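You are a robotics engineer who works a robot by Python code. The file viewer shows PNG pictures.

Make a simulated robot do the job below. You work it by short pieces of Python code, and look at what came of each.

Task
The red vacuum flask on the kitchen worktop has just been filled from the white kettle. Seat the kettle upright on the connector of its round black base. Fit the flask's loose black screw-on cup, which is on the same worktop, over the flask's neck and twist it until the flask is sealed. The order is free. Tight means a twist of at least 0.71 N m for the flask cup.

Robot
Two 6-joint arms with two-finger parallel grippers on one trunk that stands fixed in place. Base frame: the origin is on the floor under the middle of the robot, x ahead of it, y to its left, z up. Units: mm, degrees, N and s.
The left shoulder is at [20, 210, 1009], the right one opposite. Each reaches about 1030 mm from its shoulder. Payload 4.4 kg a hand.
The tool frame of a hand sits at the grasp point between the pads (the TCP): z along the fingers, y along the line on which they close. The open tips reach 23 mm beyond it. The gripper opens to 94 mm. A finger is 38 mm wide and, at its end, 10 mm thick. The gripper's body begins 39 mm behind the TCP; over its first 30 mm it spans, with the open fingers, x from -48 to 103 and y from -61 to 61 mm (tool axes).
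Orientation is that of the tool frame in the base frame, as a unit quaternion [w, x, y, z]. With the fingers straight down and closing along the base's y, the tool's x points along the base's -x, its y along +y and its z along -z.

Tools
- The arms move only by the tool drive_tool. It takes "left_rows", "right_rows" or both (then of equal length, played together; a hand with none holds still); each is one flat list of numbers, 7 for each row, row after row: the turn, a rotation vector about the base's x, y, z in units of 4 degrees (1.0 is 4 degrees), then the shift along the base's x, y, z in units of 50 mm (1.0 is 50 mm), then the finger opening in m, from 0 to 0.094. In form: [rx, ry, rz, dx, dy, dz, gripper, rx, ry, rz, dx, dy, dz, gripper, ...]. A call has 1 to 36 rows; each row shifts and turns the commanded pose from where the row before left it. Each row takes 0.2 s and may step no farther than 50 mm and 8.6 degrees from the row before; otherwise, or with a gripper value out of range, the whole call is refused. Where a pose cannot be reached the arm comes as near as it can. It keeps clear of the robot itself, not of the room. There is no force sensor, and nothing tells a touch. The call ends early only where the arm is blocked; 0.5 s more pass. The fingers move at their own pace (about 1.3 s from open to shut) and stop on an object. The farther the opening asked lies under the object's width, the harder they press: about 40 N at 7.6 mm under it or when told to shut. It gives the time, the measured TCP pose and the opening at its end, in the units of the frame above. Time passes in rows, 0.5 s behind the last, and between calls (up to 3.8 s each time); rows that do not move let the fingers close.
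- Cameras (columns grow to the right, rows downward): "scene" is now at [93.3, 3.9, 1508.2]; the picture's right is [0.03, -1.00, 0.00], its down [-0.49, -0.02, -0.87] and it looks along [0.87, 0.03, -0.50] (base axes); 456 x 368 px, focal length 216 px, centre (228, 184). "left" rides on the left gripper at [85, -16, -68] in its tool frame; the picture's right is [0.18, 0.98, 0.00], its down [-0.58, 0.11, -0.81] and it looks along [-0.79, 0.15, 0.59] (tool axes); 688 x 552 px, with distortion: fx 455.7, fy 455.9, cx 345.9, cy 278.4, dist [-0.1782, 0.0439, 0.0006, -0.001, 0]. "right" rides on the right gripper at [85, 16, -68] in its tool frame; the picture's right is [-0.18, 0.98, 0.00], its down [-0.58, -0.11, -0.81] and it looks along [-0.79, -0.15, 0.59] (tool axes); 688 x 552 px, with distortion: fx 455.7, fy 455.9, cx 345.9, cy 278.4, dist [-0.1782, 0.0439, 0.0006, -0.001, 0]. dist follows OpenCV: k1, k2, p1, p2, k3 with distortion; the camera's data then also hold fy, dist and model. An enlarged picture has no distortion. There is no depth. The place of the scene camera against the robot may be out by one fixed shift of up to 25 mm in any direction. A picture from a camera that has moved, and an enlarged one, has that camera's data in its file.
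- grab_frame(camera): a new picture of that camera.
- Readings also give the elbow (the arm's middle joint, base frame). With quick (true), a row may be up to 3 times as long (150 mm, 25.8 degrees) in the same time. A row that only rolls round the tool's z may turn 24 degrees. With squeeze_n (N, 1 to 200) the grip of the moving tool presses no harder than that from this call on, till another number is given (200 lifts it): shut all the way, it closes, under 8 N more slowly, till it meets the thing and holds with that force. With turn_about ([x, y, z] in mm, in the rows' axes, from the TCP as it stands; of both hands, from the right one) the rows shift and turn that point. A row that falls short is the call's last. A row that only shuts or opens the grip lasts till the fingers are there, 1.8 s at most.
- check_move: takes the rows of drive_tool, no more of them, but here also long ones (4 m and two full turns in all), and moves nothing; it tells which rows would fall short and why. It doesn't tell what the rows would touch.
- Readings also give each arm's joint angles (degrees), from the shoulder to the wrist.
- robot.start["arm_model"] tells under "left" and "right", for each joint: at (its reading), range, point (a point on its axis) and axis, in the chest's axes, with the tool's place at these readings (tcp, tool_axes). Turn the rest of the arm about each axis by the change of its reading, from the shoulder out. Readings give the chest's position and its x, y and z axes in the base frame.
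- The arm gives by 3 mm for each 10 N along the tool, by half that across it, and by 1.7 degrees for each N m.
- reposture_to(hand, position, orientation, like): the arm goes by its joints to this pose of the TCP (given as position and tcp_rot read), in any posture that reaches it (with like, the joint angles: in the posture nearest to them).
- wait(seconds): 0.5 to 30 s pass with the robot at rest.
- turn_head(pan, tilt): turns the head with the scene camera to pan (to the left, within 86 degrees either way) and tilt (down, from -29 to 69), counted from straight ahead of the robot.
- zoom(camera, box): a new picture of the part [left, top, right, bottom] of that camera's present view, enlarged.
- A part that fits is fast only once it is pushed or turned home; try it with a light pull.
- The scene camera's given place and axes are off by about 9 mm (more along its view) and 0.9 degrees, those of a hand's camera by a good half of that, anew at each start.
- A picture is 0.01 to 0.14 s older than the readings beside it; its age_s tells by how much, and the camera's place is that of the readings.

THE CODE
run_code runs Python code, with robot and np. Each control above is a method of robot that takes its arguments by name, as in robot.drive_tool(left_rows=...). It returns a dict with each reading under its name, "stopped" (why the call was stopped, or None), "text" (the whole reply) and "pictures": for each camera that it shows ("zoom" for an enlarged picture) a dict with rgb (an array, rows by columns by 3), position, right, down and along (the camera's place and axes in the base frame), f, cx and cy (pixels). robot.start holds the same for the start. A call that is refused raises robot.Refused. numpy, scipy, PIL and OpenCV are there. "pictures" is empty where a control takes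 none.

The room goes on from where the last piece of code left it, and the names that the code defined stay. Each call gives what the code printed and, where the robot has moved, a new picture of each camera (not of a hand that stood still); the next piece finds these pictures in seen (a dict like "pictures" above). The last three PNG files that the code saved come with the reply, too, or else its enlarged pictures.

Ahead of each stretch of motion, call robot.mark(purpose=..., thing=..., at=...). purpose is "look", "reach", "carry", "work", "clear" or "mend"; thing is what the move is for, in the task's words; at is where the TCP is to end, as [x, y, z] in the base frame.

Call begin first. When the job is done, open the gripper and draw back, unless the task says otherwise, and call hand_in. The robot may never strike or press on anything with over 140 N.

Request:
begin()

```text
The code runs in /workdir/runs/start0.
time: 0.0
left_position: [479.3, 226.8, 1398.4]
left_tcp_rot: [0.001, 0.0, 1.0, 0.0]
left_opening: 94.2
left_joint angles: [-29.0, 10.1, 0.0, 76.4, -17.9, 102.9, 26.4]
left_elbow: [127.1, 310.4, 1456.2]
right_position: [470.2, -247.1, 1375.3]
right_tcp_rot: [0.001, 0.0, 1.0, 0.001]
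right_opening: 94.2
right_joint angles: [-26.7, 7.2, 0.0, 82.5, -18.0, 99.0, 25.2]
right_elbow: [110.0, -325.9, 1453.4]
chest position: [0.5, 0.2, 1008.7]
chest axes: [[1.0, 0.0, 0.0], [0.0, 1.0, 0.0], [0.0, 0.0, 1.0]]
head pan, tilt: [1.8, 29.7]
at 0 s; pictures: scene, right, left
```

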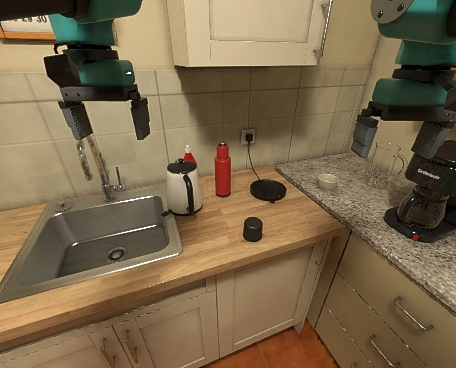

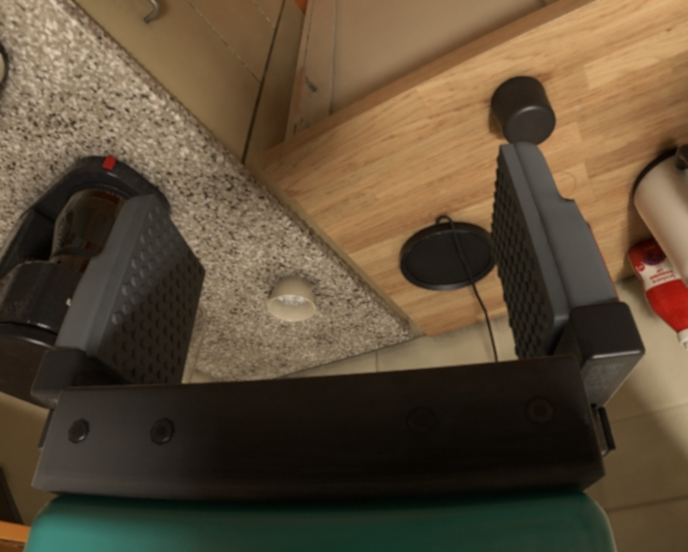

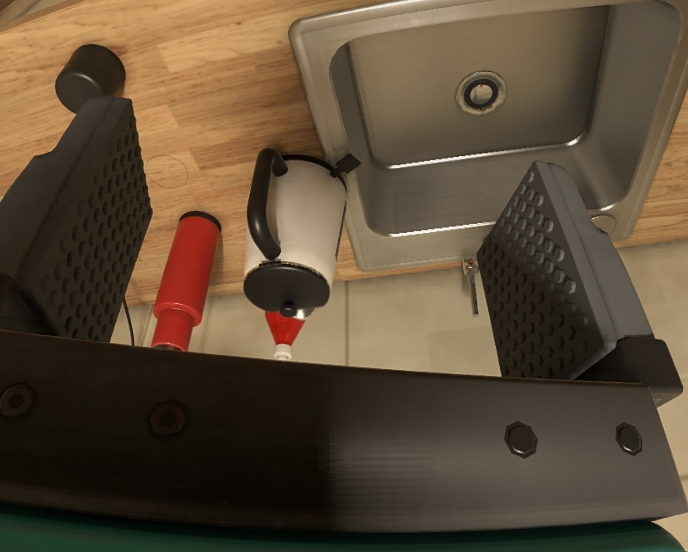

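```python
import json
from PIL import Image
print(robot.start.keys())
for k,v in robot.start['pictures'].items():
    print(k,{a:(b if a!='rgb' else b.shape) for a,b in v.items()})
print(robot.start['arm_model'])
z1=robot.zoom(camera='scene',box=[150,130,240,225])
z2=robot.zoom(camera='scene',box=[210,120,300,210])
z3=robot.zoom(camera='scene',box=[220,190,290,250])
for i,z in enumerate([z1,z2,z3]):
    p=z['pictures']['zoom']; print({a:(b if a!='rgb' else b.shape) for a,b in p.items()})
    Image.fromarray(p['rgb']).save(f'z{i}.png')
```

```text
dict_keys(['stopped', 'text', 'time', 'left_position', 'left_tcp_rot', 'left_opening', 'left_joint angles', 'left_elbow', 'right_position', 'right_tcp_rot', 'right_opening', 'right_joint angles', 'right_elbow', 'chest position', 'chest axes', 'head pan, tilt', 'pictures', 'arm_model'])
scene {'position': array([  93.3,    3.9, 1508.2]), 'right': array([ 0.0312, -0.9995,  0.    ]), 'down': array([-0.4949, -0.0154, -0.8688]), 'along': array([ 0.8684,  0.0271, -0.4952]), 'f': 216.1, 'cx': 228.0, 'cy': 184.0, 'age_s': 0.042, 'rgb': (368, 456, 3)}
right {'position': array([ 385.4, -231.3, 1444.9]), 'right': array([0.1839, 0.9829, 0.0043]), 'down': array([ 0.5826, -0.1125,  0.805 ]), 'along': array([ 0.7917, -0.1456, -0.5933]), 'f': 455.7, 'cx': 345.9, 'cy': 278.4, 'fy': 455.9, 'dist': array([-0.1782,  0.0439,  0.0006, -0.001 ,  0.    ]), 'model': 'radial', 'age_s': 0.034, 'rgb': (552, 688, 3)}
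left {'position': array([ 394.4,  210.9, 1465.9]), 'right': array([-0.1853,  0.9826, -0.0018]), 'down': array([0.5816, 0.1111, 0.8058]), 'along': array([ 0.7921,  0.1483, -0.5921]), 'f': 455.7, 'cx': 345.9, 'cy': 278.4, 'fy': 455.9, 'dist': array([-0.1782,  0.0439,  0.0006, -0.001 ,  0.    ]), 'model': 'radial', 'age_s': 0.025, 'rgb': (552, 688, 3)}
{'left': {'at': [-29.03, 10.07, 0.0, 76.4, -17.88, 102.91, 26.43], 'range': [[-129.0, 129.0], [-84.0, 118.0], [0.0, 0.0], [2.0, 147.0], [-164.0, 164.0], [-115.0, 115.0], [-172.0, 172.0]], 'point': [[20.0, 148.4, -167.7], [20.0, 209.6, 0.0], [41.5, 245.8, 133.8], [126.8, 309.3, 446.1], [228.1, 273.1, 510.6], [479.3, 227.0, 567.0], [479.3, 227.0, 497.0]], 'axis': [[0.0, 0.3429, 0.9394], [0.4853, 0.8213, -0.2998], [0.0, 0.0, 0.0], [0.4853, 0.8213, -0.2998], [-0.8727, 0.4339, -0.2239], [0.4453, 0.8954, -0.0005], [-0.0002, 0.0007, 1.0]], 'slides': [False, False, False, False, False, False, False], 'tcp': [479.4, 226.9, 390.0], 'tool_axes': [[-1.0, 0.0002, -0.0002], [0.0002, 1.0, -0.0007], [0.0002, -0.0007, -1.0]]}, 'right': {'at': [-26.73, 7.21, 0.0, 82.54, -17.96, 99.03, 25.22], 'range': [[-129.0, 129.0], [-84.0, 118.0], [0.0, 0.0], [2.0, 147.0], [-164.0, 164.0], [-115.0, 115.0], [-172.0, 172.0]], 'point': [[20.0, -148.4, -167.7], [20.0, -209.6, 0.0], [35.7, -249.9, 133.4], [108.7, -325.0, 446.3], [214.4, -289.2, 503.5], [469.5, -247.0, 543.3], [469.6, -246.9, 473.3]], 'axis': [[0.0, 0.3429, -0.9394], [-0.4498, 0.839, 0.3063], [0.0, 0.0, 0.0], [-0.4498, 0.839, 0.3063], [0.8932, 0.421, 0.1584], [-0.4266, 0.9044, 0.0019], [0.0005, 0.0024, -1.0]], 'slides': [False, False, False, False, False, False, False], 'tcp': [469.6, -246.6, 366.3], 'tool_axes': [[-1.0, -0.0007, -0.0005], [-0.0007, 1.0, 0.0023], [0.0005, 0.0024, -1.0]]}}
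{'position': array([  93.3,    3.9, 1508.2]), 'right': array([ 0.0312, -0.9995,  0.    ]), 'down': array([-0.4949, -0.0154, -0.8688]), 'along': array([ 0.8684,  0.0271, -0.4952]), 'f': 836.9, 'cx': 355.8, 'cy': 209.2, 'age_s': 0.042, 'rgb': (368, 456, 3)}
{'position': array([  93.3,    3.9, 1508.2]), 'right': array([ 0.0312, -0.9995,  0.    ]), 'down': array([-0.4949, -0.0154, -0.8688]), 'along': array([ 0.8684,  0.0271, -0.4952]), 'f': 883.4, 'cx': 117.6, 'cy': 261.7, 'age_s': 0.042, 'rgb': (368, 456, 3)}
{'position': array([  93.3,    3.9, 1508.2]), 'right': array([ 0.0312, -0.9995,  0.    ]), 'down': array([-0.4949, -0.0154, -0.8688]), 'along': array([ 0.8684,  0.0271, -0.4952]), 'f': 1325.1, 'cx': 62.4, 'cy': -36.8, 'age_s': 0.042, 'rgb': (368, 456, 3)}
at 0 s; pictures: z0.png, z1.png, z2.png
```

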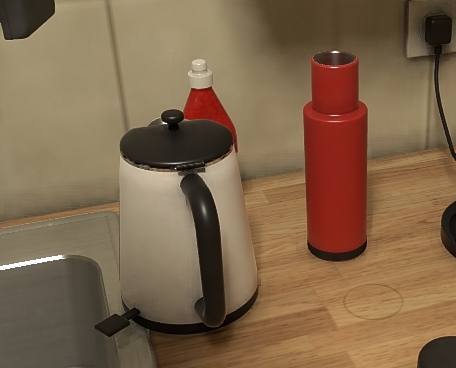

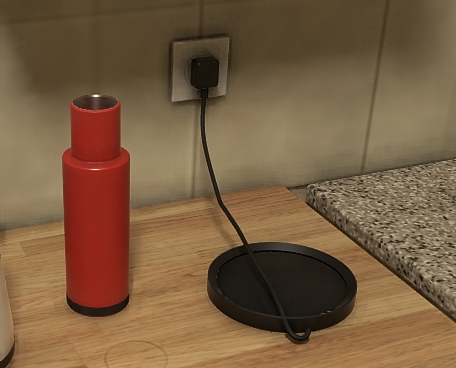

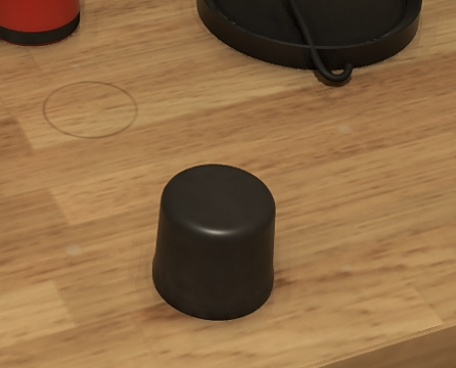

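```python
def Z(cam,box,name,scale=2):
    z=robot.zoom(camera=cam,box=box); p=z['pictures']['zoom']
    im=Image.fromarray(p['rgb']); 
    if scale!=1: im=im.resize((im.width*scale,im.height*scale),Image.LANCZOS)
    im.save(name+'.png')
    print(name,{a:(b if a!='rgb' else b.shape) for a,b in p.items()})
    return p
pb_s=Z('scene',[242,168,294,210],'a')
pb_r=Z('right',[385,195,525,310],'b',1)
pk_l=Z('left',[215,130,385,340],'c',1)
```

```text
a {'position': array([  93.3,    3.9, 1508.2]), 'right': array([ 0.0312, -0.9995,  0.    ]), 'down': array([-0.4949, -0.0154, -0.8688]), 'along': array([ 0.8684,  0.0271, -0.4952]), 'f': 1893.0, 'cx': -122.5, 'cy': 140.2, 'age_s': 0.042, 'rgb': (368, 456, 3)}
b {'position': array([ 385.4, -231.3, 1444.9]), 'right': array([0.1839, 0.9829, 0.0043]), 'down': array([ 0.5826, -0.1125,  0.805 ]), 'along': array([ 0.7917, -0.1456, -0.5933]), 'f': 2097.7, 'cx': -173.9, 'cy': 398.1, 'age_s': 0.034, 'rgb': (548, 688, 3)}
c {'position': array([ 394.4,  210.9, 1465.9]), 'right': array([-0.1853,  0.9826, -0.0018]), 'down': array([0.5816, 0.1111, 0.8058]), 'along': array([ 0.7921,  0.1483, -0.5921]), 'f': 1154.1, 'cx': 464.8, 'cy': 389.0, 'age_s': 0.025, 'rgb': (548, 688, 3)}
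at 0 s; pictures: a.png, b.png, c.png
```

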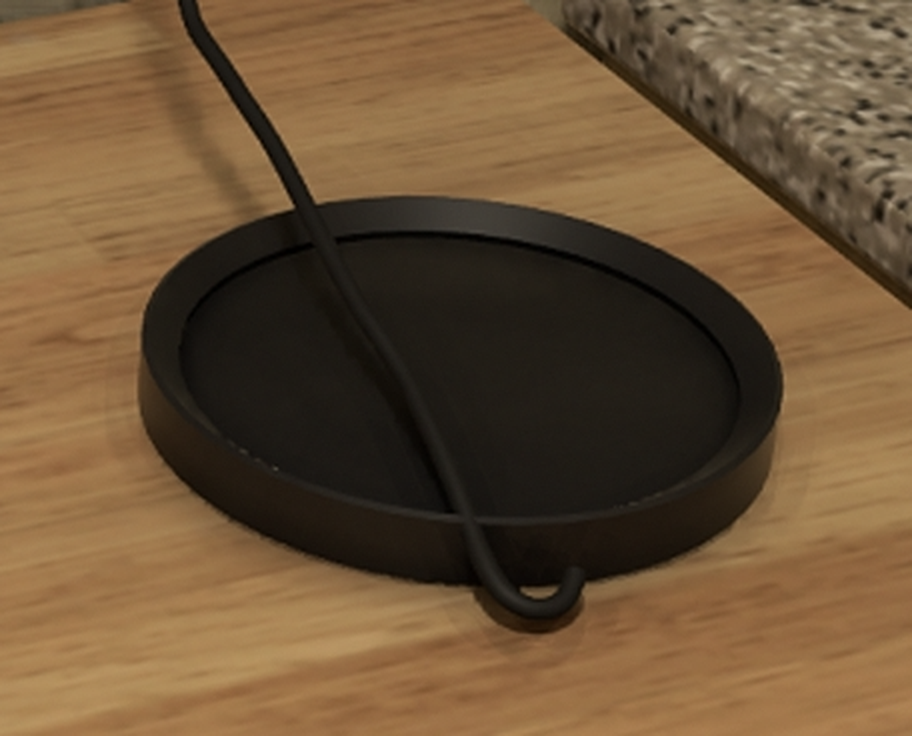

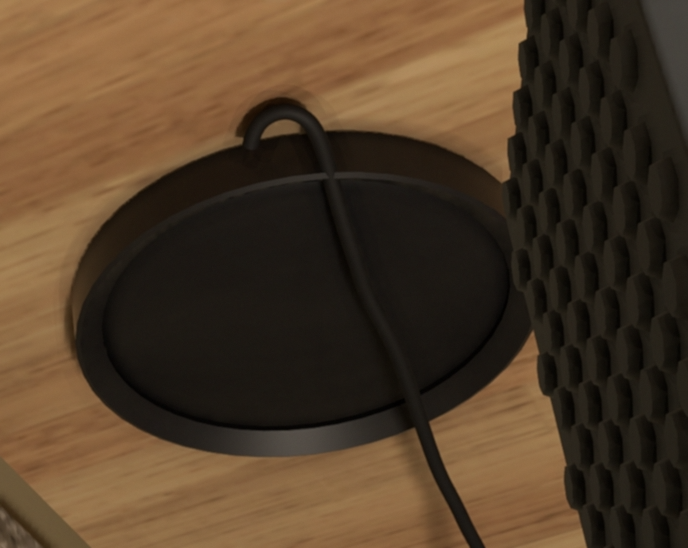

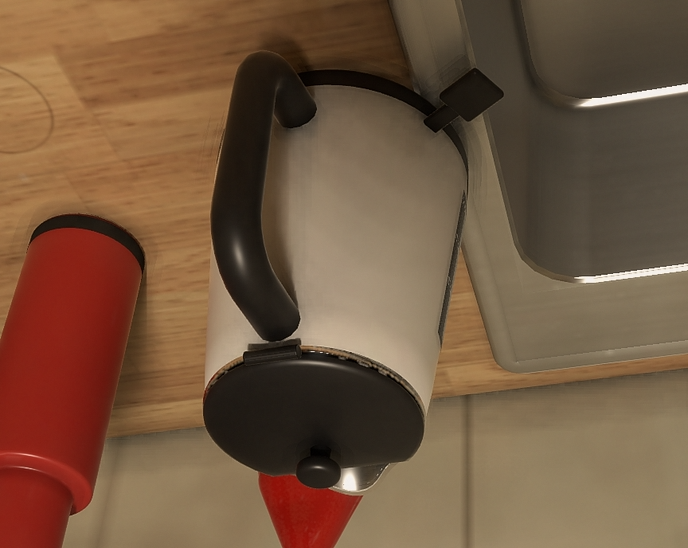

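```python
def bright(p,name,g=0.5,gain=1.6,scale=2):
    a=(np.clip((p['rgb']/255.)**g*gain,0,1)*255).astype(np.uint8)
    im=Image.fromarray(a); im=im.resize((int(im.width*scale),int(im.height*scale)),Image.LANCZOS); im.save(name+'.png')
bright(pb_s,'a'); bright(pb_r,'b',scale=1.4)
p=Z('scene',[255,186,285,210],'c'); bright(p,'c')
```

```text
c {'position': array([  93.3,    3.9, 1508.2]), 'right': array([ 0.0312, -0.9995,  0.    ]), 'down': array([-0.4949, -0.0154, -0.8688]), 'along': array([ 0.8684,  0.0271, -0.4952]), 'f': 3284.0, 'cx': -410.4, 'cy': -28.8, 'age_s': 0.042, 'rgb': (368, 456, 3)}
at 0 s; pictures: a.png, b.png, c.png
```

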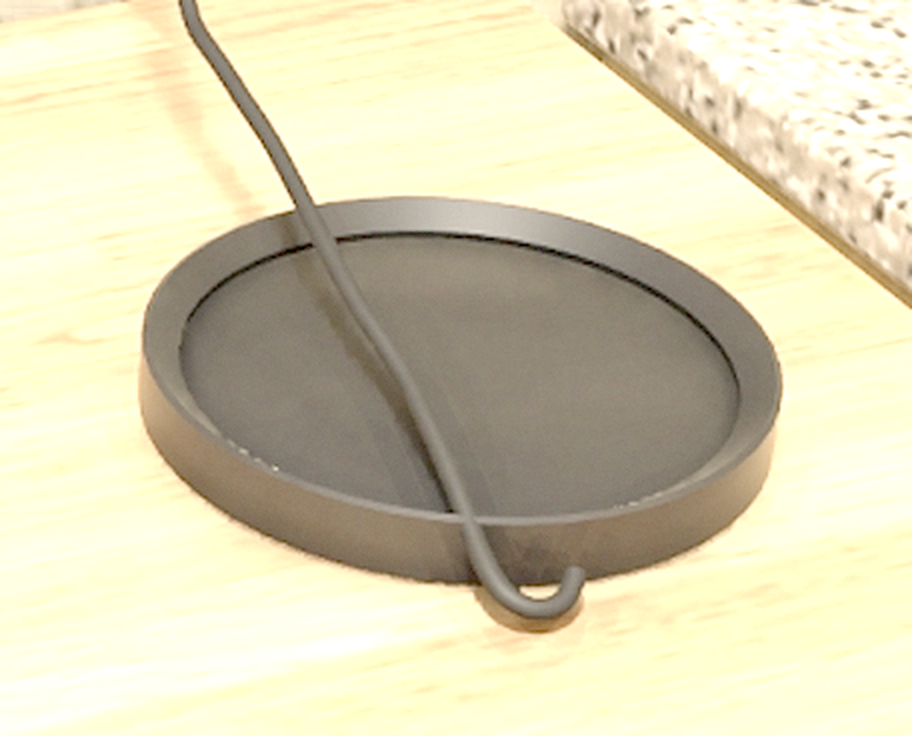

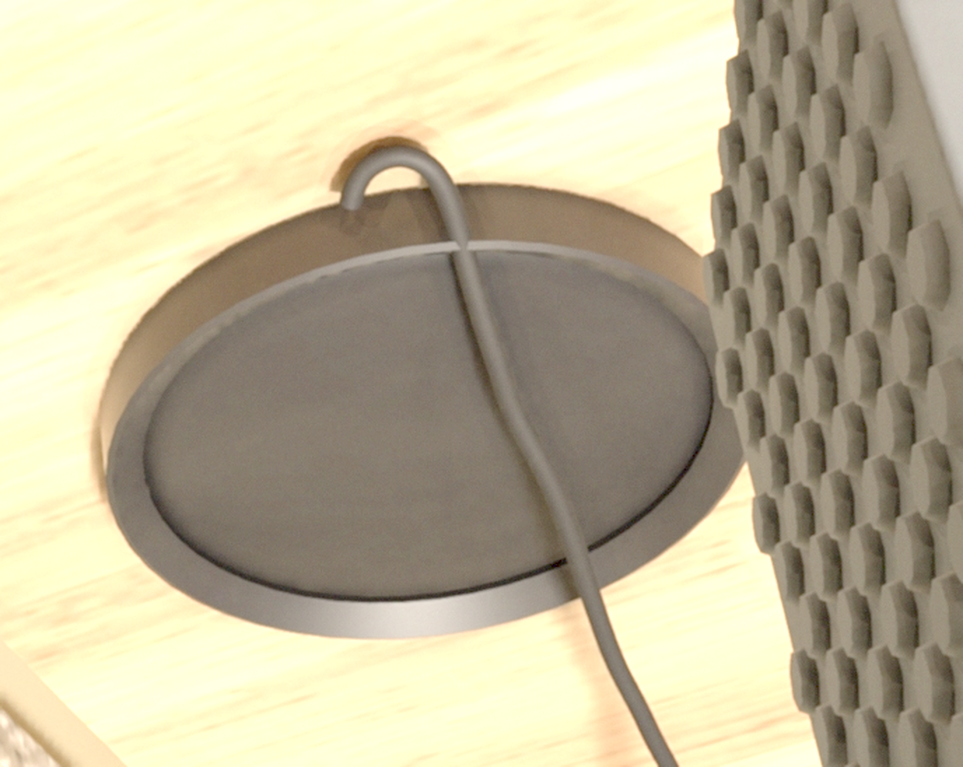

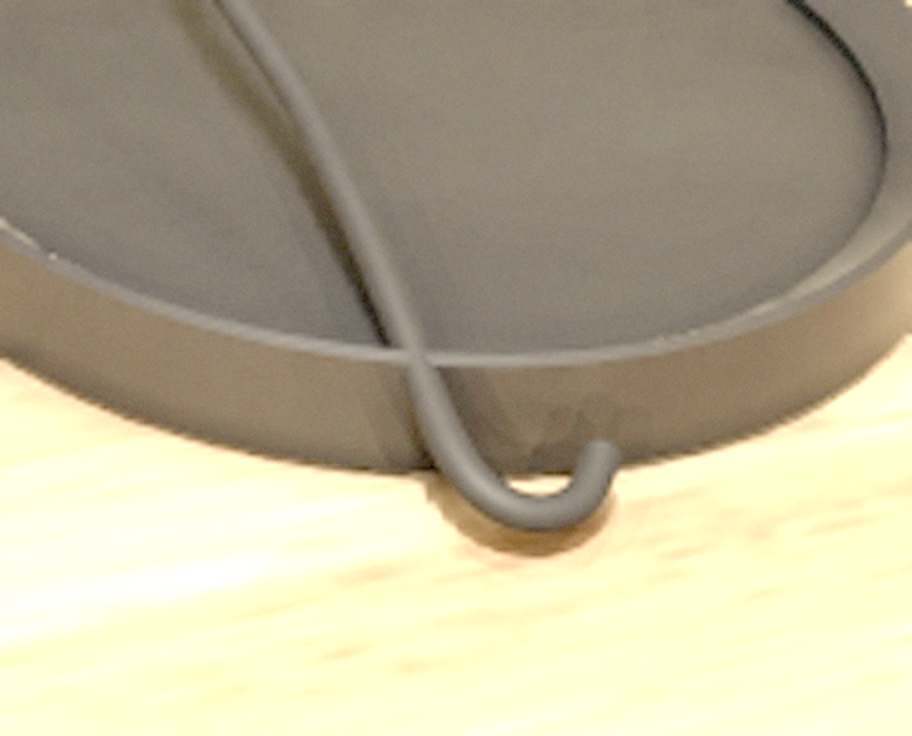

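```python
import cv2
from scipy.spatial.transform import Rotation as Rot
from scipy.optimize import least_squares
def ray(p,u,v):
    if 'dist' in p and p.get('dist') is not None:
        K=np.array([[p['f'],0,p['cx']],[0,p.get('fy',p['f']),p['cy']],[0,0,1]])
        x,y=cv2.undistortPointsIter(np.array([[[u,v]]],float),K,np.array(p['dist'],float),None,None,(3,50,1e-10))[0,0]
    else: x,y=(u-p['cx'])/p['f'],(v-p['cy'])/p['f']
    d=x*np.array(p['right'])+y*np.array(p['down'])+np.array(p['along'])
    return np.array(p['position'],float),d/np.linalg.norm(d)
def proj(p,X):
    X=np.atleast_2d(X)-p['position']
    x=X@p['right']/(X@p['along']); y=X@p['down']/(X@p['along'])
    if 'dist' in p and p.get('dist') is not None:
        k1,k2,p1,p2,k3=p['dist']; r2=x*x+y*y; g=1+k1*r2+k2*r2*r2
        x,y=x*g+2*p1*x*y+p2*(r2+2*x*x), y*g+p1*(r2+2*y*y)+2*p2*x*y
    return np.stack([p['cx']+p['f']*x,p['cy']+p.get('fy',p['f'])*y],1)
def onz(p,u,v,z):
    o,d=ray(p,u,v); return o+d*(z-o[2])/d[2]
def tri(*rs):
    A=np.zeros((3,3));b=np.zeros(3)
    for o,d in rs:
        M=np.eye(3)-np.outer(d,d);A+=M;b+=M@o
    X=np.linalg.solve(A,b)
    return X.round(1),[round(float(np.linalg.norm(np.cross(X-o,d))),1) for o,d in rs]
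np.set_printoptions(suppress=True,precision=2,linewidth=160)
pc_r=Z('right',[465,55,585,165],'a',1)
pc_l=Z('left',[35,25,155,135],'b',1)
pc_s=Z('scene',[232,210,276,248],'c',2)
print(tri(ray(pb_s,576/2,574/2),ray(pb_r,250,148)))
print(tri(ray(pb_s,468/2,520/2),ray(pb_r,330,176)))
```

```text
a {'position': array([ 385.4, -231.3, 1444.9]), 'right': array([0.18, 0.98, 0.  ]), 'down': array([ 0.58, -0.11,  0.81]), 'along': array([ 0.79, -0.15, -0.59]), 'f': 1901.7, 'cx': -464.3, 'cy': 1032.6, 'age_s': 0.034, 'rgb': (548, 688, 3)}
b {'position': array([ 394.4,  210.9, 1465.9]), 'right': array([-0.19,  0.98, -0.  ]), 'down': array([0.58, 0.11, 0.81]), 'along': array([ 0.79,  0.15, -0.59]), 'f': 1747.6, 'cx': 1418.5, 'cy': 1126.6, 'age_s': 0.025, 'rgb': (548, 688, 3)}
c {'position': array([  93.3,    3.9, 1508.2]), 'right': array([ 0.03, -1.  ,  0.  ]), 'down': array([-0.49, -0.02, -0.87]), 'along': array([ 0.87,  0.03, -0.5 ]), 'f': 2092.3, 'cx': -23.8, 'cy': -251.8, 'age_s': 0.042, 'rgb': (368, 456, 3)}
(array([ 928.6, -185. ,  949.4]), [2.6, 2.6])
(array([ 941.8, -158.3,  956.1]), [1.6, 1.6])
at 0 s; pictures: a.png, b.png, c.png
```

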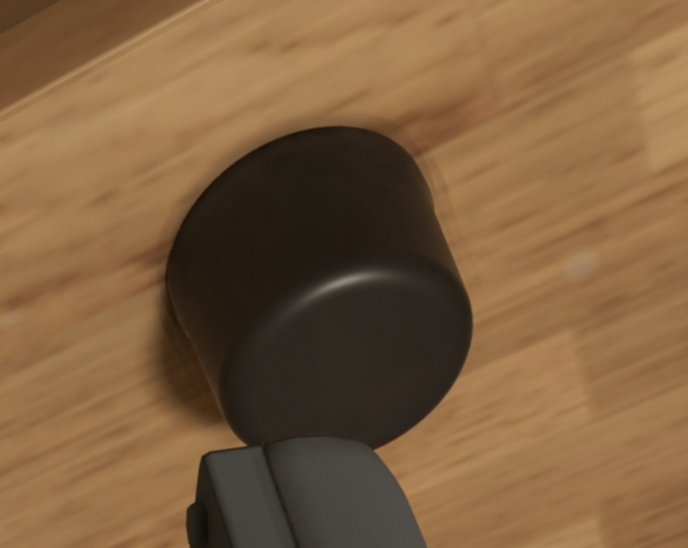

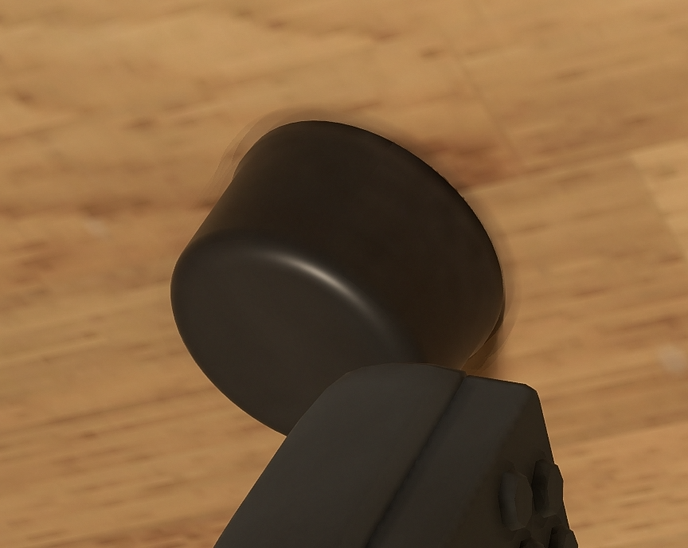

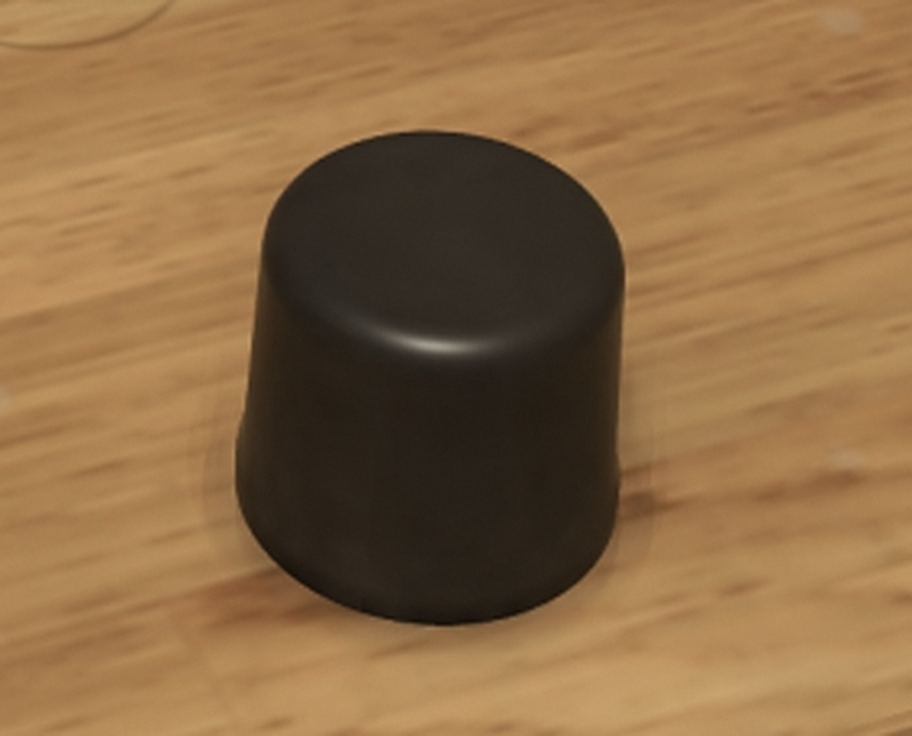

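```python
pf_s=Z('scene',[190,136,256,202],'a',2)
pf_l=Z('left',[115,195,275,365],'b',1)
pk_s=Z('scene',[148,150,218,224],'c',2)
```

```text
a {'position': array([  93.3,    3.9, 1508.2]), 'right': array([ 0.03, -1.  ,  0.  ]), 'down': array([-0.49, -0.02, -0.87]), 'along': array([ 0.87,  0.03, -0.5 ]), 'f': 1204.6, 'cx': 255.9, 'cy': 267.6, 'age_s': 0.042, 'rgb': (368, 456, 3)}
b {'position': array([ 394.4,  210.9, 1465.9]), 'right': array([-0.19,  0.98, -0.  ]), 'down': array([0.58, 0.11, 0.81]), 'along': array([ 0.79,  0.15, -0.59]), 'f': 1392.7, 'cx': 824.7, 'cy': 269.0, 'age_s': 0.025, 'rgb': (548, 688, 3)}
c {'position': array([  93.3,    3.9, 1508.2]), 'right': array([ 0.03, -1.  ,  0.  ]), 'down': array([-0.49, -0.02, -0.87]), 'along': array([ 0.87,  0.03, -0.5 ]), 'f': 1074.4, 'cx': 451.8, 'cy': 169.1, 'age_s': 0.042, 'rgb': (368, 456, 3)}
at 0 s; pictures: a.png, b.png, c.png
```

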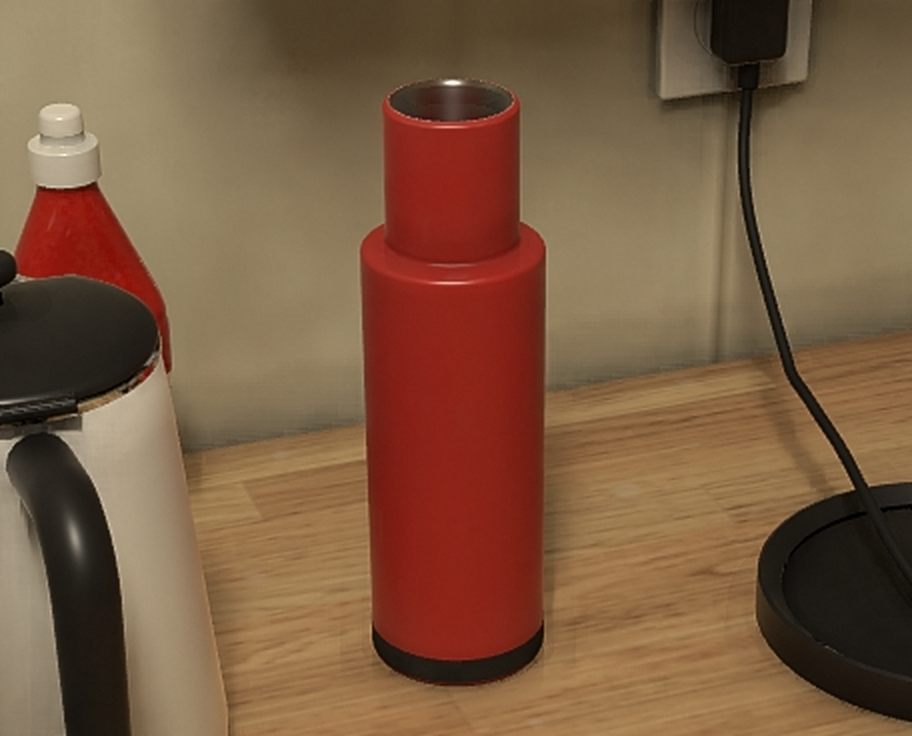

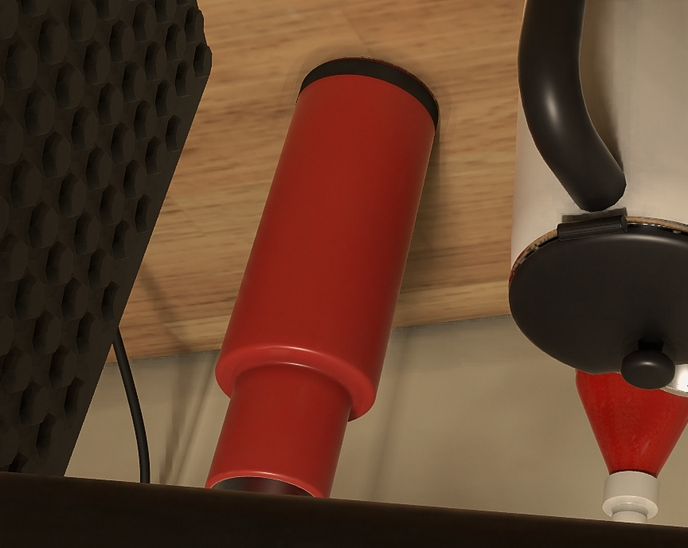

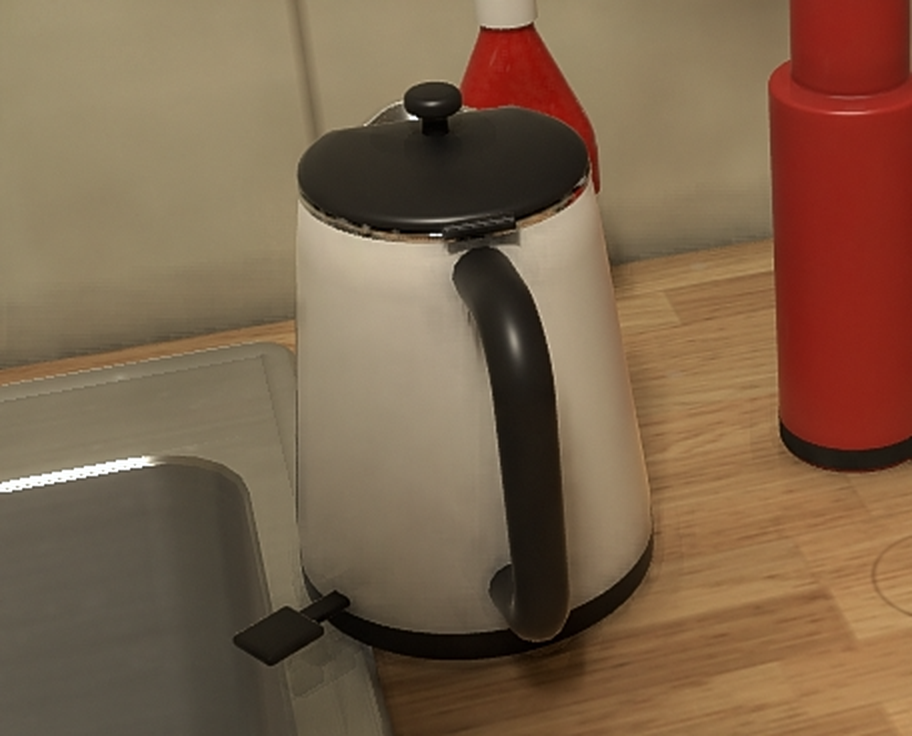

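```python
print('spotA',tri(ray(pc_r,580,267),ray(pc_l,96,229)))
print('spotB',tri(ray(pc_r,8,318),ray(pc_l,675,357)),tri(ray(pc_r,8,318),ray(pc_s,424,230)),tri(ray(pc_l,675,357),ray(pc_s,424,230)))
print('knob',tri(ray(pk_l,319,470),ray(pk_s,433/2,98/2)))
print('lever',tri(ray(pk_l,504,94),ray(pk_s,234/2,640/2)),tri(ray(pk_l,474,68),ray(pk_s,270/2,665/2)))
print('hinge',tri(ray(pk_l,245,358),ray(pk_s,514/2,221/2)),tri(ray(pk_l,300,350),ray(pk_s,444/2,233/2)))
print('bottle',tri(ray(pf_l,632,495),ray(pf_s,64/2,160/2)))
S0=robot.start['pictures']
def ortho(p,z,x0,x1,y0,y1,res=1.0):
    xs=np.arange(x1,x0,-res); ys=np.arange(y1,y0,-res)
    X,Y=np.meshgrid(xs,ys,indexing='ij')
    uv=proj(p,np.stack([X.ravel(),Y.ravel(),np.full(X.size,z)],1)).astype(np.float32)
    return cv2.remap(p['rgb'],uv[:,0].reshape(X.shape),uv[:,1].reshape(X.shape),cv2.INTER_CUBIC)
```

```text
spotA (array([ 651.9,  -50.5, 1066.4]), [4.7, 4.7])
spotB (array([985.2, -93.3, 567.1]), [5.7, 5.7]) (array([ 739.3, -153.3,  924.5]), [5.9, 5.9]) (array([ 912.5, -127.9,  717.6]), [83.2, 83.2])
knob (array([ 906.5,  227.1, 1150.7]), [5.0, 5.0])
lever (array([808.4, 309.7, 948.2]), [0.9, 0.9]) (array([795.1, 290.3, 946.3]), [0.4, 0.4])
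hinge (array([ 854.2,  185.2, 1122. ]), [3.5, 3.5]) (array([ 842.8,  211. , 1122.1]), [3.6, 3.6])
bottle (array([1070.9,  230.9, 1129. ]), [5.2, 5.2])
at 0 s; pictures: none, as the robot has not moved
```

```python
print('spotA',tri(ray(pc_r,580,267),ray(pc_l,675,357)),tri(ray(pc_r,580,267),ray(pc_l,675,357),ray(pc_s,0,199)))
print('spotB',tri(ray(pc_r,8,318),ray(pc_l,96,229)),tri(ray(pc_r,8,318),ray(pc_l,96,229),ray(pc_s,424,230)))
import io,contextlib
def Zq(cam,box):
    return robot.zoom(camera=cam,box=box)['pictures']['zoom']
tiles={'scene':[],'left':[],'right':[]}
for b in [[180,180,256,241],[240,180,316,241],[180,225,256,286],[240,210,316,271],[280,190,356,251],[230,150,306,211],[100,240,176,301]]:
    tiles['scene'].append(Zq('scene',b))
for b in [[0,0,200,160],[120,0,320,160],[120,110,320,270]]:
    tiles['left'].append(Zq('left',b))
for b in [[250,90,450,250],[380,30,580,190],[488,0,688,160],[330,190,530,350],[488,100,688,260]]:
    tiles['right'].append(Zq('right',b))
def mosaic(ts,z,ext,res=1.0):
    out=None
    for t in ts:
        o=ortho(t,z,*ext,res); m=ortho({**t,'rgb':np.full_like(t['rgb'],255)},z,*ext,res)[...,0]>250
        if out is None: out=np.zeros_like(o)
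        out[m]=o[m]
    return out
ext=(560,1200,-420,300)
for k in tiles:
    Image.fromarray(mosaic(tiles[k],920,ext)).save(f'o_{k}.png')
```

```text
spotA (array([760.9,  23.1, 912.8]), [5.9, 5.9]) (array([760.7,  20.1, 912.1]), [6.9, 6.2, 5.5])
spotB (array([ 746.2, -148.1,  915.7]), [4.1, 4.1]) (array([ 746.3, -152.2,  913.8]), [6.5, 4.4, 7.0])
at 0 s; pictures: o_scene.png, o_left.png, o_right.png
```

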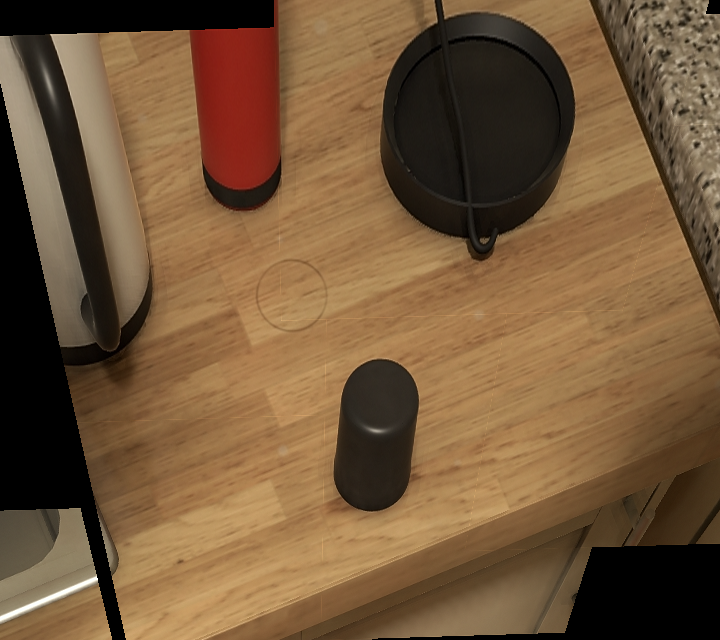

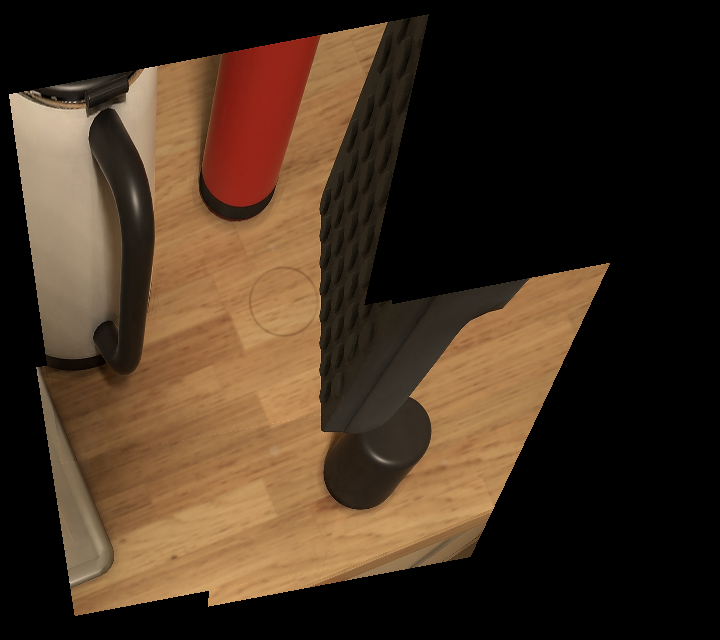

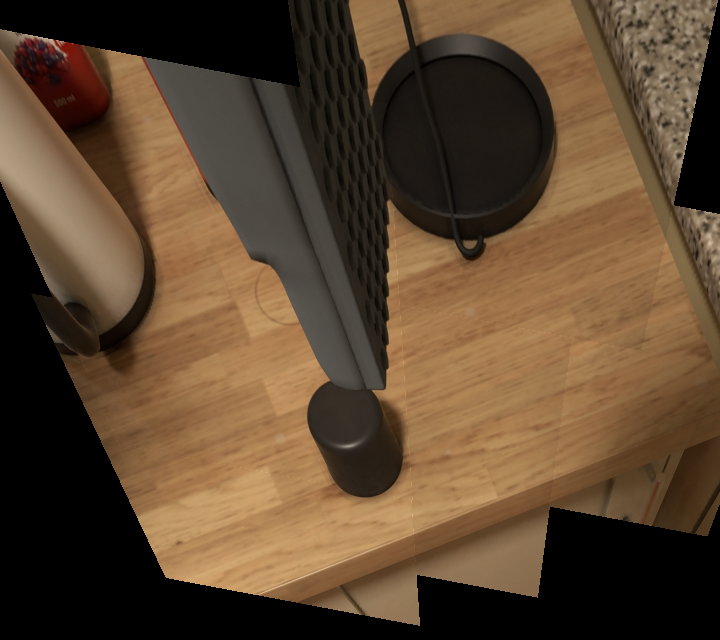

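```python
def hp(im):
    g=cv2.cvtColor(im,cv2.COLOR_RGB2GRAY).astype(np.float32)
    g=np.log(g+5)
    return cv2.GaussianBlur(g,(0,0),1.0)-cv2.GaussianBlur(g,(0,0),6)
def woodmask(im):
    f=im.astype(float); r,g,b=f[...,0],f[...,1],f[...,2]
    m=(r>85)&(r-b>45)&(g>0.55*r)&(g<0.86*r)&(b<0.65*r)
    return cv2.erode(m.astype(np.uint8),np.ones((9,9),np.uint8))>0
def match(A,B,ext,z,res=1.0,w=22,s=26,step=18,thr=0.72,keep=None):
    a,b=hp(A),hp(B);ma,mb=woodmask(A),woodmask(B);out=[]
    for i in range(w+s,A.shape[0]-w-s,step):
        for j in range(w+s,A.shape[1]-w-s,step):
            if ma[i-w:i+w+1,j-w:j+w+1].mean()<0.99: continue
            Pa=np.array([ext[1]-i*res,ext[3]-j*res,z])
            if keep is not None and not keep(Pa): continue
            r=cv2.matchTemplate(b[i-w-s:i+w+s+1,j-w-s:j+w+s+1],a[i-w:i+w+1,j-w:j+w+1],cv2.TM_CCOEFF_NORMED)
            _,mx,_,(x,y)=cv2.minMaxLoc(r)
            if mx<thr or x in(0,2*s) or y in (0,2*s): continue
            if mb[i+y-s-w:i+y-s+w+1,j+x-s-w:j+x-s+w+1].mean()<0.97: continue
            dx=0.5*(r[y,x-1]-r[y,x+1])/(r[y,x-1]-2*mx+r[y,x+1]); dy=0.5*(r[y-1,x]-r[y+1,x])/(r[y-1,x]-2*mx+r[y+1,x])
            out.append((Pa,np.array([ext[1]-(i+y-s+dy)*res,ext[3]-(j+x-s+dx)*res,z]),mx))
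    return out
# front edge of worktop in ortho: keep points behind it
def keep(P): return P[0]>(1200-640)+(300-200-P[1])*(640-455)/(650-200)+40
M={k:mosaic(tiles[k],914,ext) for k in tiles}
pairs=[]
for a,b in [('scene','left'),('scene','right'),('left','right')]:
    m=match(M[a],M[b],ext,914,keep=keep); print(a,b,len(m))
    for Pa,Pb,c in m: pairs.append((a,b,Pa,Pb))
    d=np.array([x[1]-x[0] for x in m]); print(d.mean(0),d.std(0))
def Rc(p): return np.stack([p['right'],p['down'],p['along']],1)
def corr(p,c):
    # c: rotvec(deg) and shift (mm) in camera axes
    R=Rc(p); U,_,Vt=np.linalg.svd(R); R=U@Vt
    R2=R@Rot.from_rotvec(np.radians(c[:3])).as_matrix()
    q=dict(p); q['right'],q['down'],q['along']=R2.T; q['position']=p['position']+R@c[3:]
    return q
def pcam(p,P):  # direction in the camera axes
    return (np.atleast_2d(P)-p['position'])@Rc(p)
def hit(p,dc,z):
    d=dc@Rc(p).T; return p['position']+d*((z-p['position'][2])/d[:,2])[:,None]
obs=[]
for a,b in [('scene','left'),('scene','right'),('left','right')]:
    Pa=np.array([x[2] for x in pairs if x[0]==a and x[1]==b]);Pb=np.array([x[3] for x in pairs if x[0]==a and x[1]==b])
    obs.append((a,S0[a],pcam(S0[a],Pa),b,S0[b],pcam(S0[b],Pb)))
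names=['scene','left','right']
sig={'scene':np.array([.55,.55,.55,11,11,13]),'left':np.array([.32,.32,.32,2.7,2.7,4]),'right':np.array([.32,.32,.32,2.7,2.7,4])}
def solve(obs,extra=None,x0=None,w=0.7):
    def f(x):
        C={n:x[6*i:6*i+6] for i,n in enumerate(names)}; z=x[18]; r=[]
        for a,pa,da,b,pb,db in obs:
            r.append(((hit(corr(pa,C[a]),da,z)-hit(corr(pb,C[b]),db,z))[:,:2]).ravel()/w)
        r=np.concatenate(r); r=np.sign(r)*np.sqrt(2*np.log1p(r*r/2))
        rr=[r]+[C[n]/sig[n] for n in names]
        if extra: rr.append(extra(C,z,x[19:]))
        return np.concatenate(rr)
    if x0 is None: x0=np.r_[np.zeros(18),914]
    s=least_squares(f,x0,x_scale=1.0)
    cov=np.linalg.inv(s.jac.T@s.jac)
    return s,np.sqrt(np.diag(cov))
s,sd=solve(obs,w=3); s,sd=solve(obs,x0=s.x)
print(s.x[:18].reshape(3,6),s.x[18],sd[:18].reshape(3,6),sd[18],np.median(abs(s.fun[:-18]))*.7)
C={n:s.x[6*i:6*i+6] for i,n in enumerate(names)}; ZT=s.x[18]
```

```text
scene left 192
[-4.11  5.58  0.  ] [3.41 3.13 0.  ]
scene right 293
[4.77 9.88 0.  ] [6.36 6.01 0.  ]
left right 140
[12.89 -0.4   0.  ] [1.76 1.63 0.  ]
[[ -0.63   0.14   0.05  -7.79  -3.91  33.27]
 [  0.33   0.03   0.04  -5.67   1.76   4.49]
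 [  0.02   0.09  -0.65   3.56  -3.22 -10.6 ]] 923.564912894749 [[0.08 0.18 0.11 2.2  2.19 3.26]
 [0.11 0.18 0.14 2.61 2.16 2.91]
 [0.1  0.18 0.14 2.64 2.14 2.89]] 5.469236191776258 0.23856490101322253
at 0 s; pictures: none, as the robot has not moved
```

```python
def cs(p): return corr(p,C['scene'])
def cl(p): return corr(p,C['left'])
def cr(p): return corr(p,C['right'])
def circ(P):
    P=np.array(P);A=np.c_[2*P[:,:2],np.ones(len(P))];s=np.linalg.lstsq(A,(P[:,:2]**2).sum(1),rcond=None)[0]
    r=np.sqrt(s[2]+s[0]**2+s[1]**2); return s[:2].round(1),round(r,1),(np.linalg.norm(P[:,:2]-s[:2],axis=1)-r).round(1)
def fitc(views,x0,fixz=None):
    def f(x):
        z=x[3] if fixz is None else fixz
        r=[]
        for p,pts in views:
            for u,v in pts:
                P=onz(p,u,v,z); r.append(np.hypot(*(P[:2]-x[:2]))-x[2])
        r.append((x[3]-z)); return r
    s=least_squares(f,x0); return s.x.round(1),np.round(s.fun,1)
H=lambda L:[(u/2-.25,v/2-.25) for u,v in L]
def report():
    print('ZT',ZT)
    base_top_s=H([(143,335),(200,245),(290,208),(420,196),(560,217),(700,275),(782,380),(740,467),(640,511),(520,523),(400,512),(280,480),(180,415)])
    base_top_r=[(77,335),(100,280),(170,220),(260,184),(350,174),(430,185),(490,212),(500,375),(430,425),(350,450),(270,457),(180,443),(110,403)]
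    print('base top',fitc([(cs(pb_s),base_top_s),(cr(pb_r),base_top_r)],[1020,-170,90,940]))
    print('base foot',fitc([(cs(pb_s),H([(150,440),(220,512),(330,563),(440,582),(600,576),(700,541),(765,480)])),(cr(pb_r),[(80,262),(130,203),(200,162),(350,131),(430,145),(490,175)])],[1020,-170,90,ZT],ZT))
    print('base floor',fitc([(cs(pb_s),H([(180,350),(215,290),(280,252),(420,232),(560,255),(670,305),(740,400)])),(cr(pb_r),[(104,325),(130,380),(200,417),(280,429),(370,415),(450,380),(495,330),(508,275)])],[1020,-170,80,930]))
    print('cup foot',fitc([(cs(pc_s),H([(237,490),(270,555),(350,607),(440,625),(530,609),(600,555)])),(cr(pc_r),[(167,270),(200,195),(260,146),(335,126),(400,147),(430,190)]),(cl(pc_l),[(245,160),(275,130),(320,121),(390,140),(460,192),(500,260)])],[730,-65,38,ZT],ZT))
    print('cup top',fitc([(cs(pc_s),H([(268,215),(330,153),(425,130),(520,151),(600,208),(624,270)])),(cr(pc_r),[(472,330),(455,380),(410,428),(222,405),(240,438)]),(cl(pc_l),[(171,300),(190,350),(235,402),(280,432)])],[730,-65,34,990]))
    print('flask foot',fitc([(cs(pf_s),H([(376,650),(405,675),(455,686),(505,678),(538,652)])),(cl(pf_l),[(302,82),(322,64),(360,57),(400,68),(432,95)])],[1030,60,38,ZT],ZT))
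    print('kettle foot',fitc([(cs(pk_s),H([(305,592),(350,637),(400,654),(455,660),(580,634),(630,598),(652,555)])),(cl(pk_l),[(305,71),(350,71),(400,86),(430,102),(462,150)])],[920,220,80,ZT],ZT))
    print('knob',tri(ray(cl(pk_l),319,470),ray(cs(pk_s),433/2,98/2)))
    print('lever',tri(ray(cl(pk_l),504,94),ray(cs(pk_s),234/2,640/2)),tri(ray(cl(pk_l),474,68),ray(cs(pk_s),270/2,665/2)))
    print('hinge',tri(ray(cl(pk_l),245,358),ray(cs(pk_s),514/2,221/2)),tri(ray(cl(pk_l),300,350),ray(cs(pk_s),444/2,233/2)))
    print('bottle',tri(ray(cl(pf_l),632,495),ray(cs(pf_s),64/2,160/2)))
    print('cord',tri(ray(cs(pb_s),576/2,574/2),ray(cr(pb_r),250,148)),tri(ray(cs(pb_s),468/2,520/2),ray(cr(pb_r),330,176)))
report()
```

```text
ZT 923.564912894749
base top (array([1035.7, -157.5,   87.8,  943.6]), array([-0.8, -0.5,  0.1, -0.2, -1.5, -0.4,  1.6,  2.3,  1.7,  0.1, -0.7,  0.5, -0. ,  0.2, -0.7, -0.7, -0.1, -0.4, -0.9, -1.2,  0.7,  2.5,  1.5,  0.1, -1.2,
       -1.8,  0. ]))
base foot (array([1036.7, -157.7,   88.5,  923.6]), array([-0.6,  0. ,  0.9, -0.2, -0.3, -0.2,  0.9,  0.2, -0.8, -0.8,  0.8, -0. , -0. ,  0. ]))
base floor (array([1031.6, -157. ,   76.8,  939.5]), array([-0.6, -1.2, -0.1,  0.1, -1.2, -0.8,  1.4,  0.5, -0.4, -1.1,  0.8,  1.1,  2.4,  0.1, -0.8,  0. ]))
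cup foot (array([727. , -61.2,  36.9, 923.6]), array([-0.7, -0.6, -0.3,  0.1,  0. , -0.1,  0. , -0.2, -0. , -0.1, -0.2,  0.9,  0.2, -0. ,  0. ,  0.2,  0.5,  0.1,  0. ]))
cup top (array([726.8, -61.2,  33. , 982.9]), array([-0. , -0.1,  1. , -0.1, -0.3,  0.6, -0. , -0.2, -0.1,  0.2, -0.3,  0.1, -0.4, -0.2, -0.1,  0. ]))
flask foot (array([1010.7,   61.2,   36.9,  923.6]), array([ 0. , -0.8, -0.2, -0.3, -0.9,  1. , -0.1,  0.6,  0.4,  0.2,  0. ]))
kettle foot (array([904.4, 224.1,  76.8, 923.6]), array([ 2.1, -0.5, -1.3, -1. ,  0.6,  0.2, -0.9,  1.6,  0.5, -0.7,  0.5, -1.1,  0. ]))
knob (array([ 911. ,  224.7, 1142.2]), [1.1, 1.1])
lever (array([807.8, 304.6, 948.1]), [0.4, 0.4]) (array([793.2, 285.2, 947.9]), [0.2, 0.2])
hinge (array([ 853. ,  182.7, 1118.2]), [0.0, 0.0]) (array([ 844.1,  208.2, 1116.9]), [0.4, 0.4])
bottle (array([1074.4,  228.6, 1119. ]), [0.1, 0.1])
cord (array([ 937.8, -176.5,  935.5]), [0.8, 0.8]) (array([ 948.3, -149.5,  944.2]), [0.3, 0.3])
at 0 s; pictures: none, as the robot has not moved
```

```python
def onaxis(p,u,v,c):
    o,d=ray(p,u,v); t=((np.array(c)-o[:2])@d[:2])/(d[:2]@d[:2]); return o+t*d
ps=cs(pf_s)
print('flask top',fitc([(ps,H([(384,104),(400,86),(452,78),(505,85),(520,103),(500,120),(452,127),(405,121)])),(cl(pf_l),[(208,487),(230,477),(270,474),(305,483),(325,495)])],[1011,61,27,1160]))
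print('flask shoulder',fitc([(ps,H([(361,255),(385,274),(452,284),(520,274),(546,250),(530,227),(375,231)])),(cl(pf_l),[(216,375),(228,355),(270,346),(330,361),(370,395)])],[1011,61,37,1100]))
for nm,(a,b) in dict(necktop=((384,110),(520,110)),neckbot=((385,240),(519,240)),bodytop=((361,265),(546,265)),bodybot=((372,625),(544,625))).items():
    A=onaxis(ps,a[0]/2,a[1]/2,(1011,61));B=onaxis(ps,b[0]/2,b[1]/2,(1011,61)); print(nm,(A+B)/2,np.linalg.norm(A-B))
# handle centre line
hs=H([(481,272),(500,305),(520,350),(530,420),(536,500),(539,570),(540,612),(510,590)])
hl=[(278,322),(255,285),(238,240),(236,200),(244,150),(255,100),(262,72),(296,105)]
from scipy.interpolate import interp1d
hl_d=interp1d(np.arange(7),np.array(hl[:7],float),axis=0,kind='quadratic')(np.linspace(0,6,200))
for u,v in hs[:7]:
    best=min([tri(ray(cs(pk_s),u,v),ray(cl(pk_l),*q)) for q in hl_d],key=lambda t:t[1][0])
    print(best, 'r',np.hypot(*(best[0][:2]-[907,224])).round(1),'ang',np.degrees(np.arctan2(best[0][1]-224,best[0][0]-907)).round(1))
print(tri(ray(cs(pk_s),*hs[7]),ray(cl(pk_l),*hl[7])))
print('lid',fitc([(cs(pk_s),H([(298,178),(330,215),(400,232),(540,212),(590,165),(560,122)])),(cl(pk_l),[(203,410),(225,372),(330,354),(400,385),(425,425),(230,455)])],[907,224,62,1120]))
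pk_r=Z('right',[588,110,688,360],'a',1)
p1=Z('scene',[140,40,340,200],'b',2)
```

```text
flask top (array([1018.2,   61.9,   27.5, 1167.4]), array([-1.3, -0. , -0.1,  0.9, -0.7, -0.1, -0.3, -0.5,  0.4, -1. ,  1. ,  1.1,  0.7,  0. ]))
flask shoulder (array([1011.8,   60.7,   36.3, 1109.3]), array([ 1.9,  1.6, -0.1,  0.9,  0.1, -0.3,  0.1, -0.3,  0.1, -0. , -2.9, -1.1,  0. ]))
necktop [1010.22   61.02 1166.86] 52.581046053885906
neckbot [1010.16   61.67 1112.53] 53.330589791123636
bodytop [1009.45   61.14 1102.03] 73.98729538975702
bodybot [1009.41   61.18  931.52] 74.93259200589117
(array([ 845.6,  196.2, 1099.7]), [0.3, 0.3]) r 67.4 ang -155.6
(array([ 824.1,  184.7, 1097.7]), [0.0, 0.0]) r 91.7 ang -154.6
(array([ 808.4,  175.2, 1087.5]), [0.0, 0.0]) r 110.0 ang -153.7
(array([ 795.1,  170.9, 1065.2]), [0.1, 0.1]) r 123.9 ang -154.6
(array([ 791.9,  171.3, 1031.1]), [0.1, 0.1]) r 126.6 ang -155.4
(array([791.3, 172.6, 998.9]), [0.1, 0.1]) r 126.6 ang -156.0
(array([792.8, 173.9, 977.9]), [0.6, 0.6]) r 124.7 ang -156.3
(array([820.4, 192.1, 967.2]), [0.3, 0.3])
lid (array([ 903.8,  219.8,   58.2, 1116.5]), array([ 0.5, -1.1, -0.4,  1.2, -0.6,  0.5, -1.1,  0.2,  1.2, -0.9,  0.6,  0. ,  0. ]))
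a {'position': array([ 385.4, -231.3, 1444.9]), 'right': array([0.18, 0.98, 0.  ]), 'down': array([ 0.58, -0.11,  0.81]), 'along': array([ 0.79, -0.15, -0.59]), 'f': 875.6, 'cx': -119.9, 'cy': 372.0, 'age_s': 0.034, 'rgb': (548, 688, 3)}
b {'position': array([  93.3,    3.9, 1508.2]), 'right': array([ 0.03, -1.  ,  0.  ]), 'down': array([-0.49, -0.02, -0.87]), 'along': array([ 0.87,  0.03, -0.5 ]), 'f': 492.6, 'cx': 200.6, 'cy': 329.9, 'age_s': 0.042, 'rgb': (368, 456, 3)}
at 0 s; pictures: a.png, b.png
```

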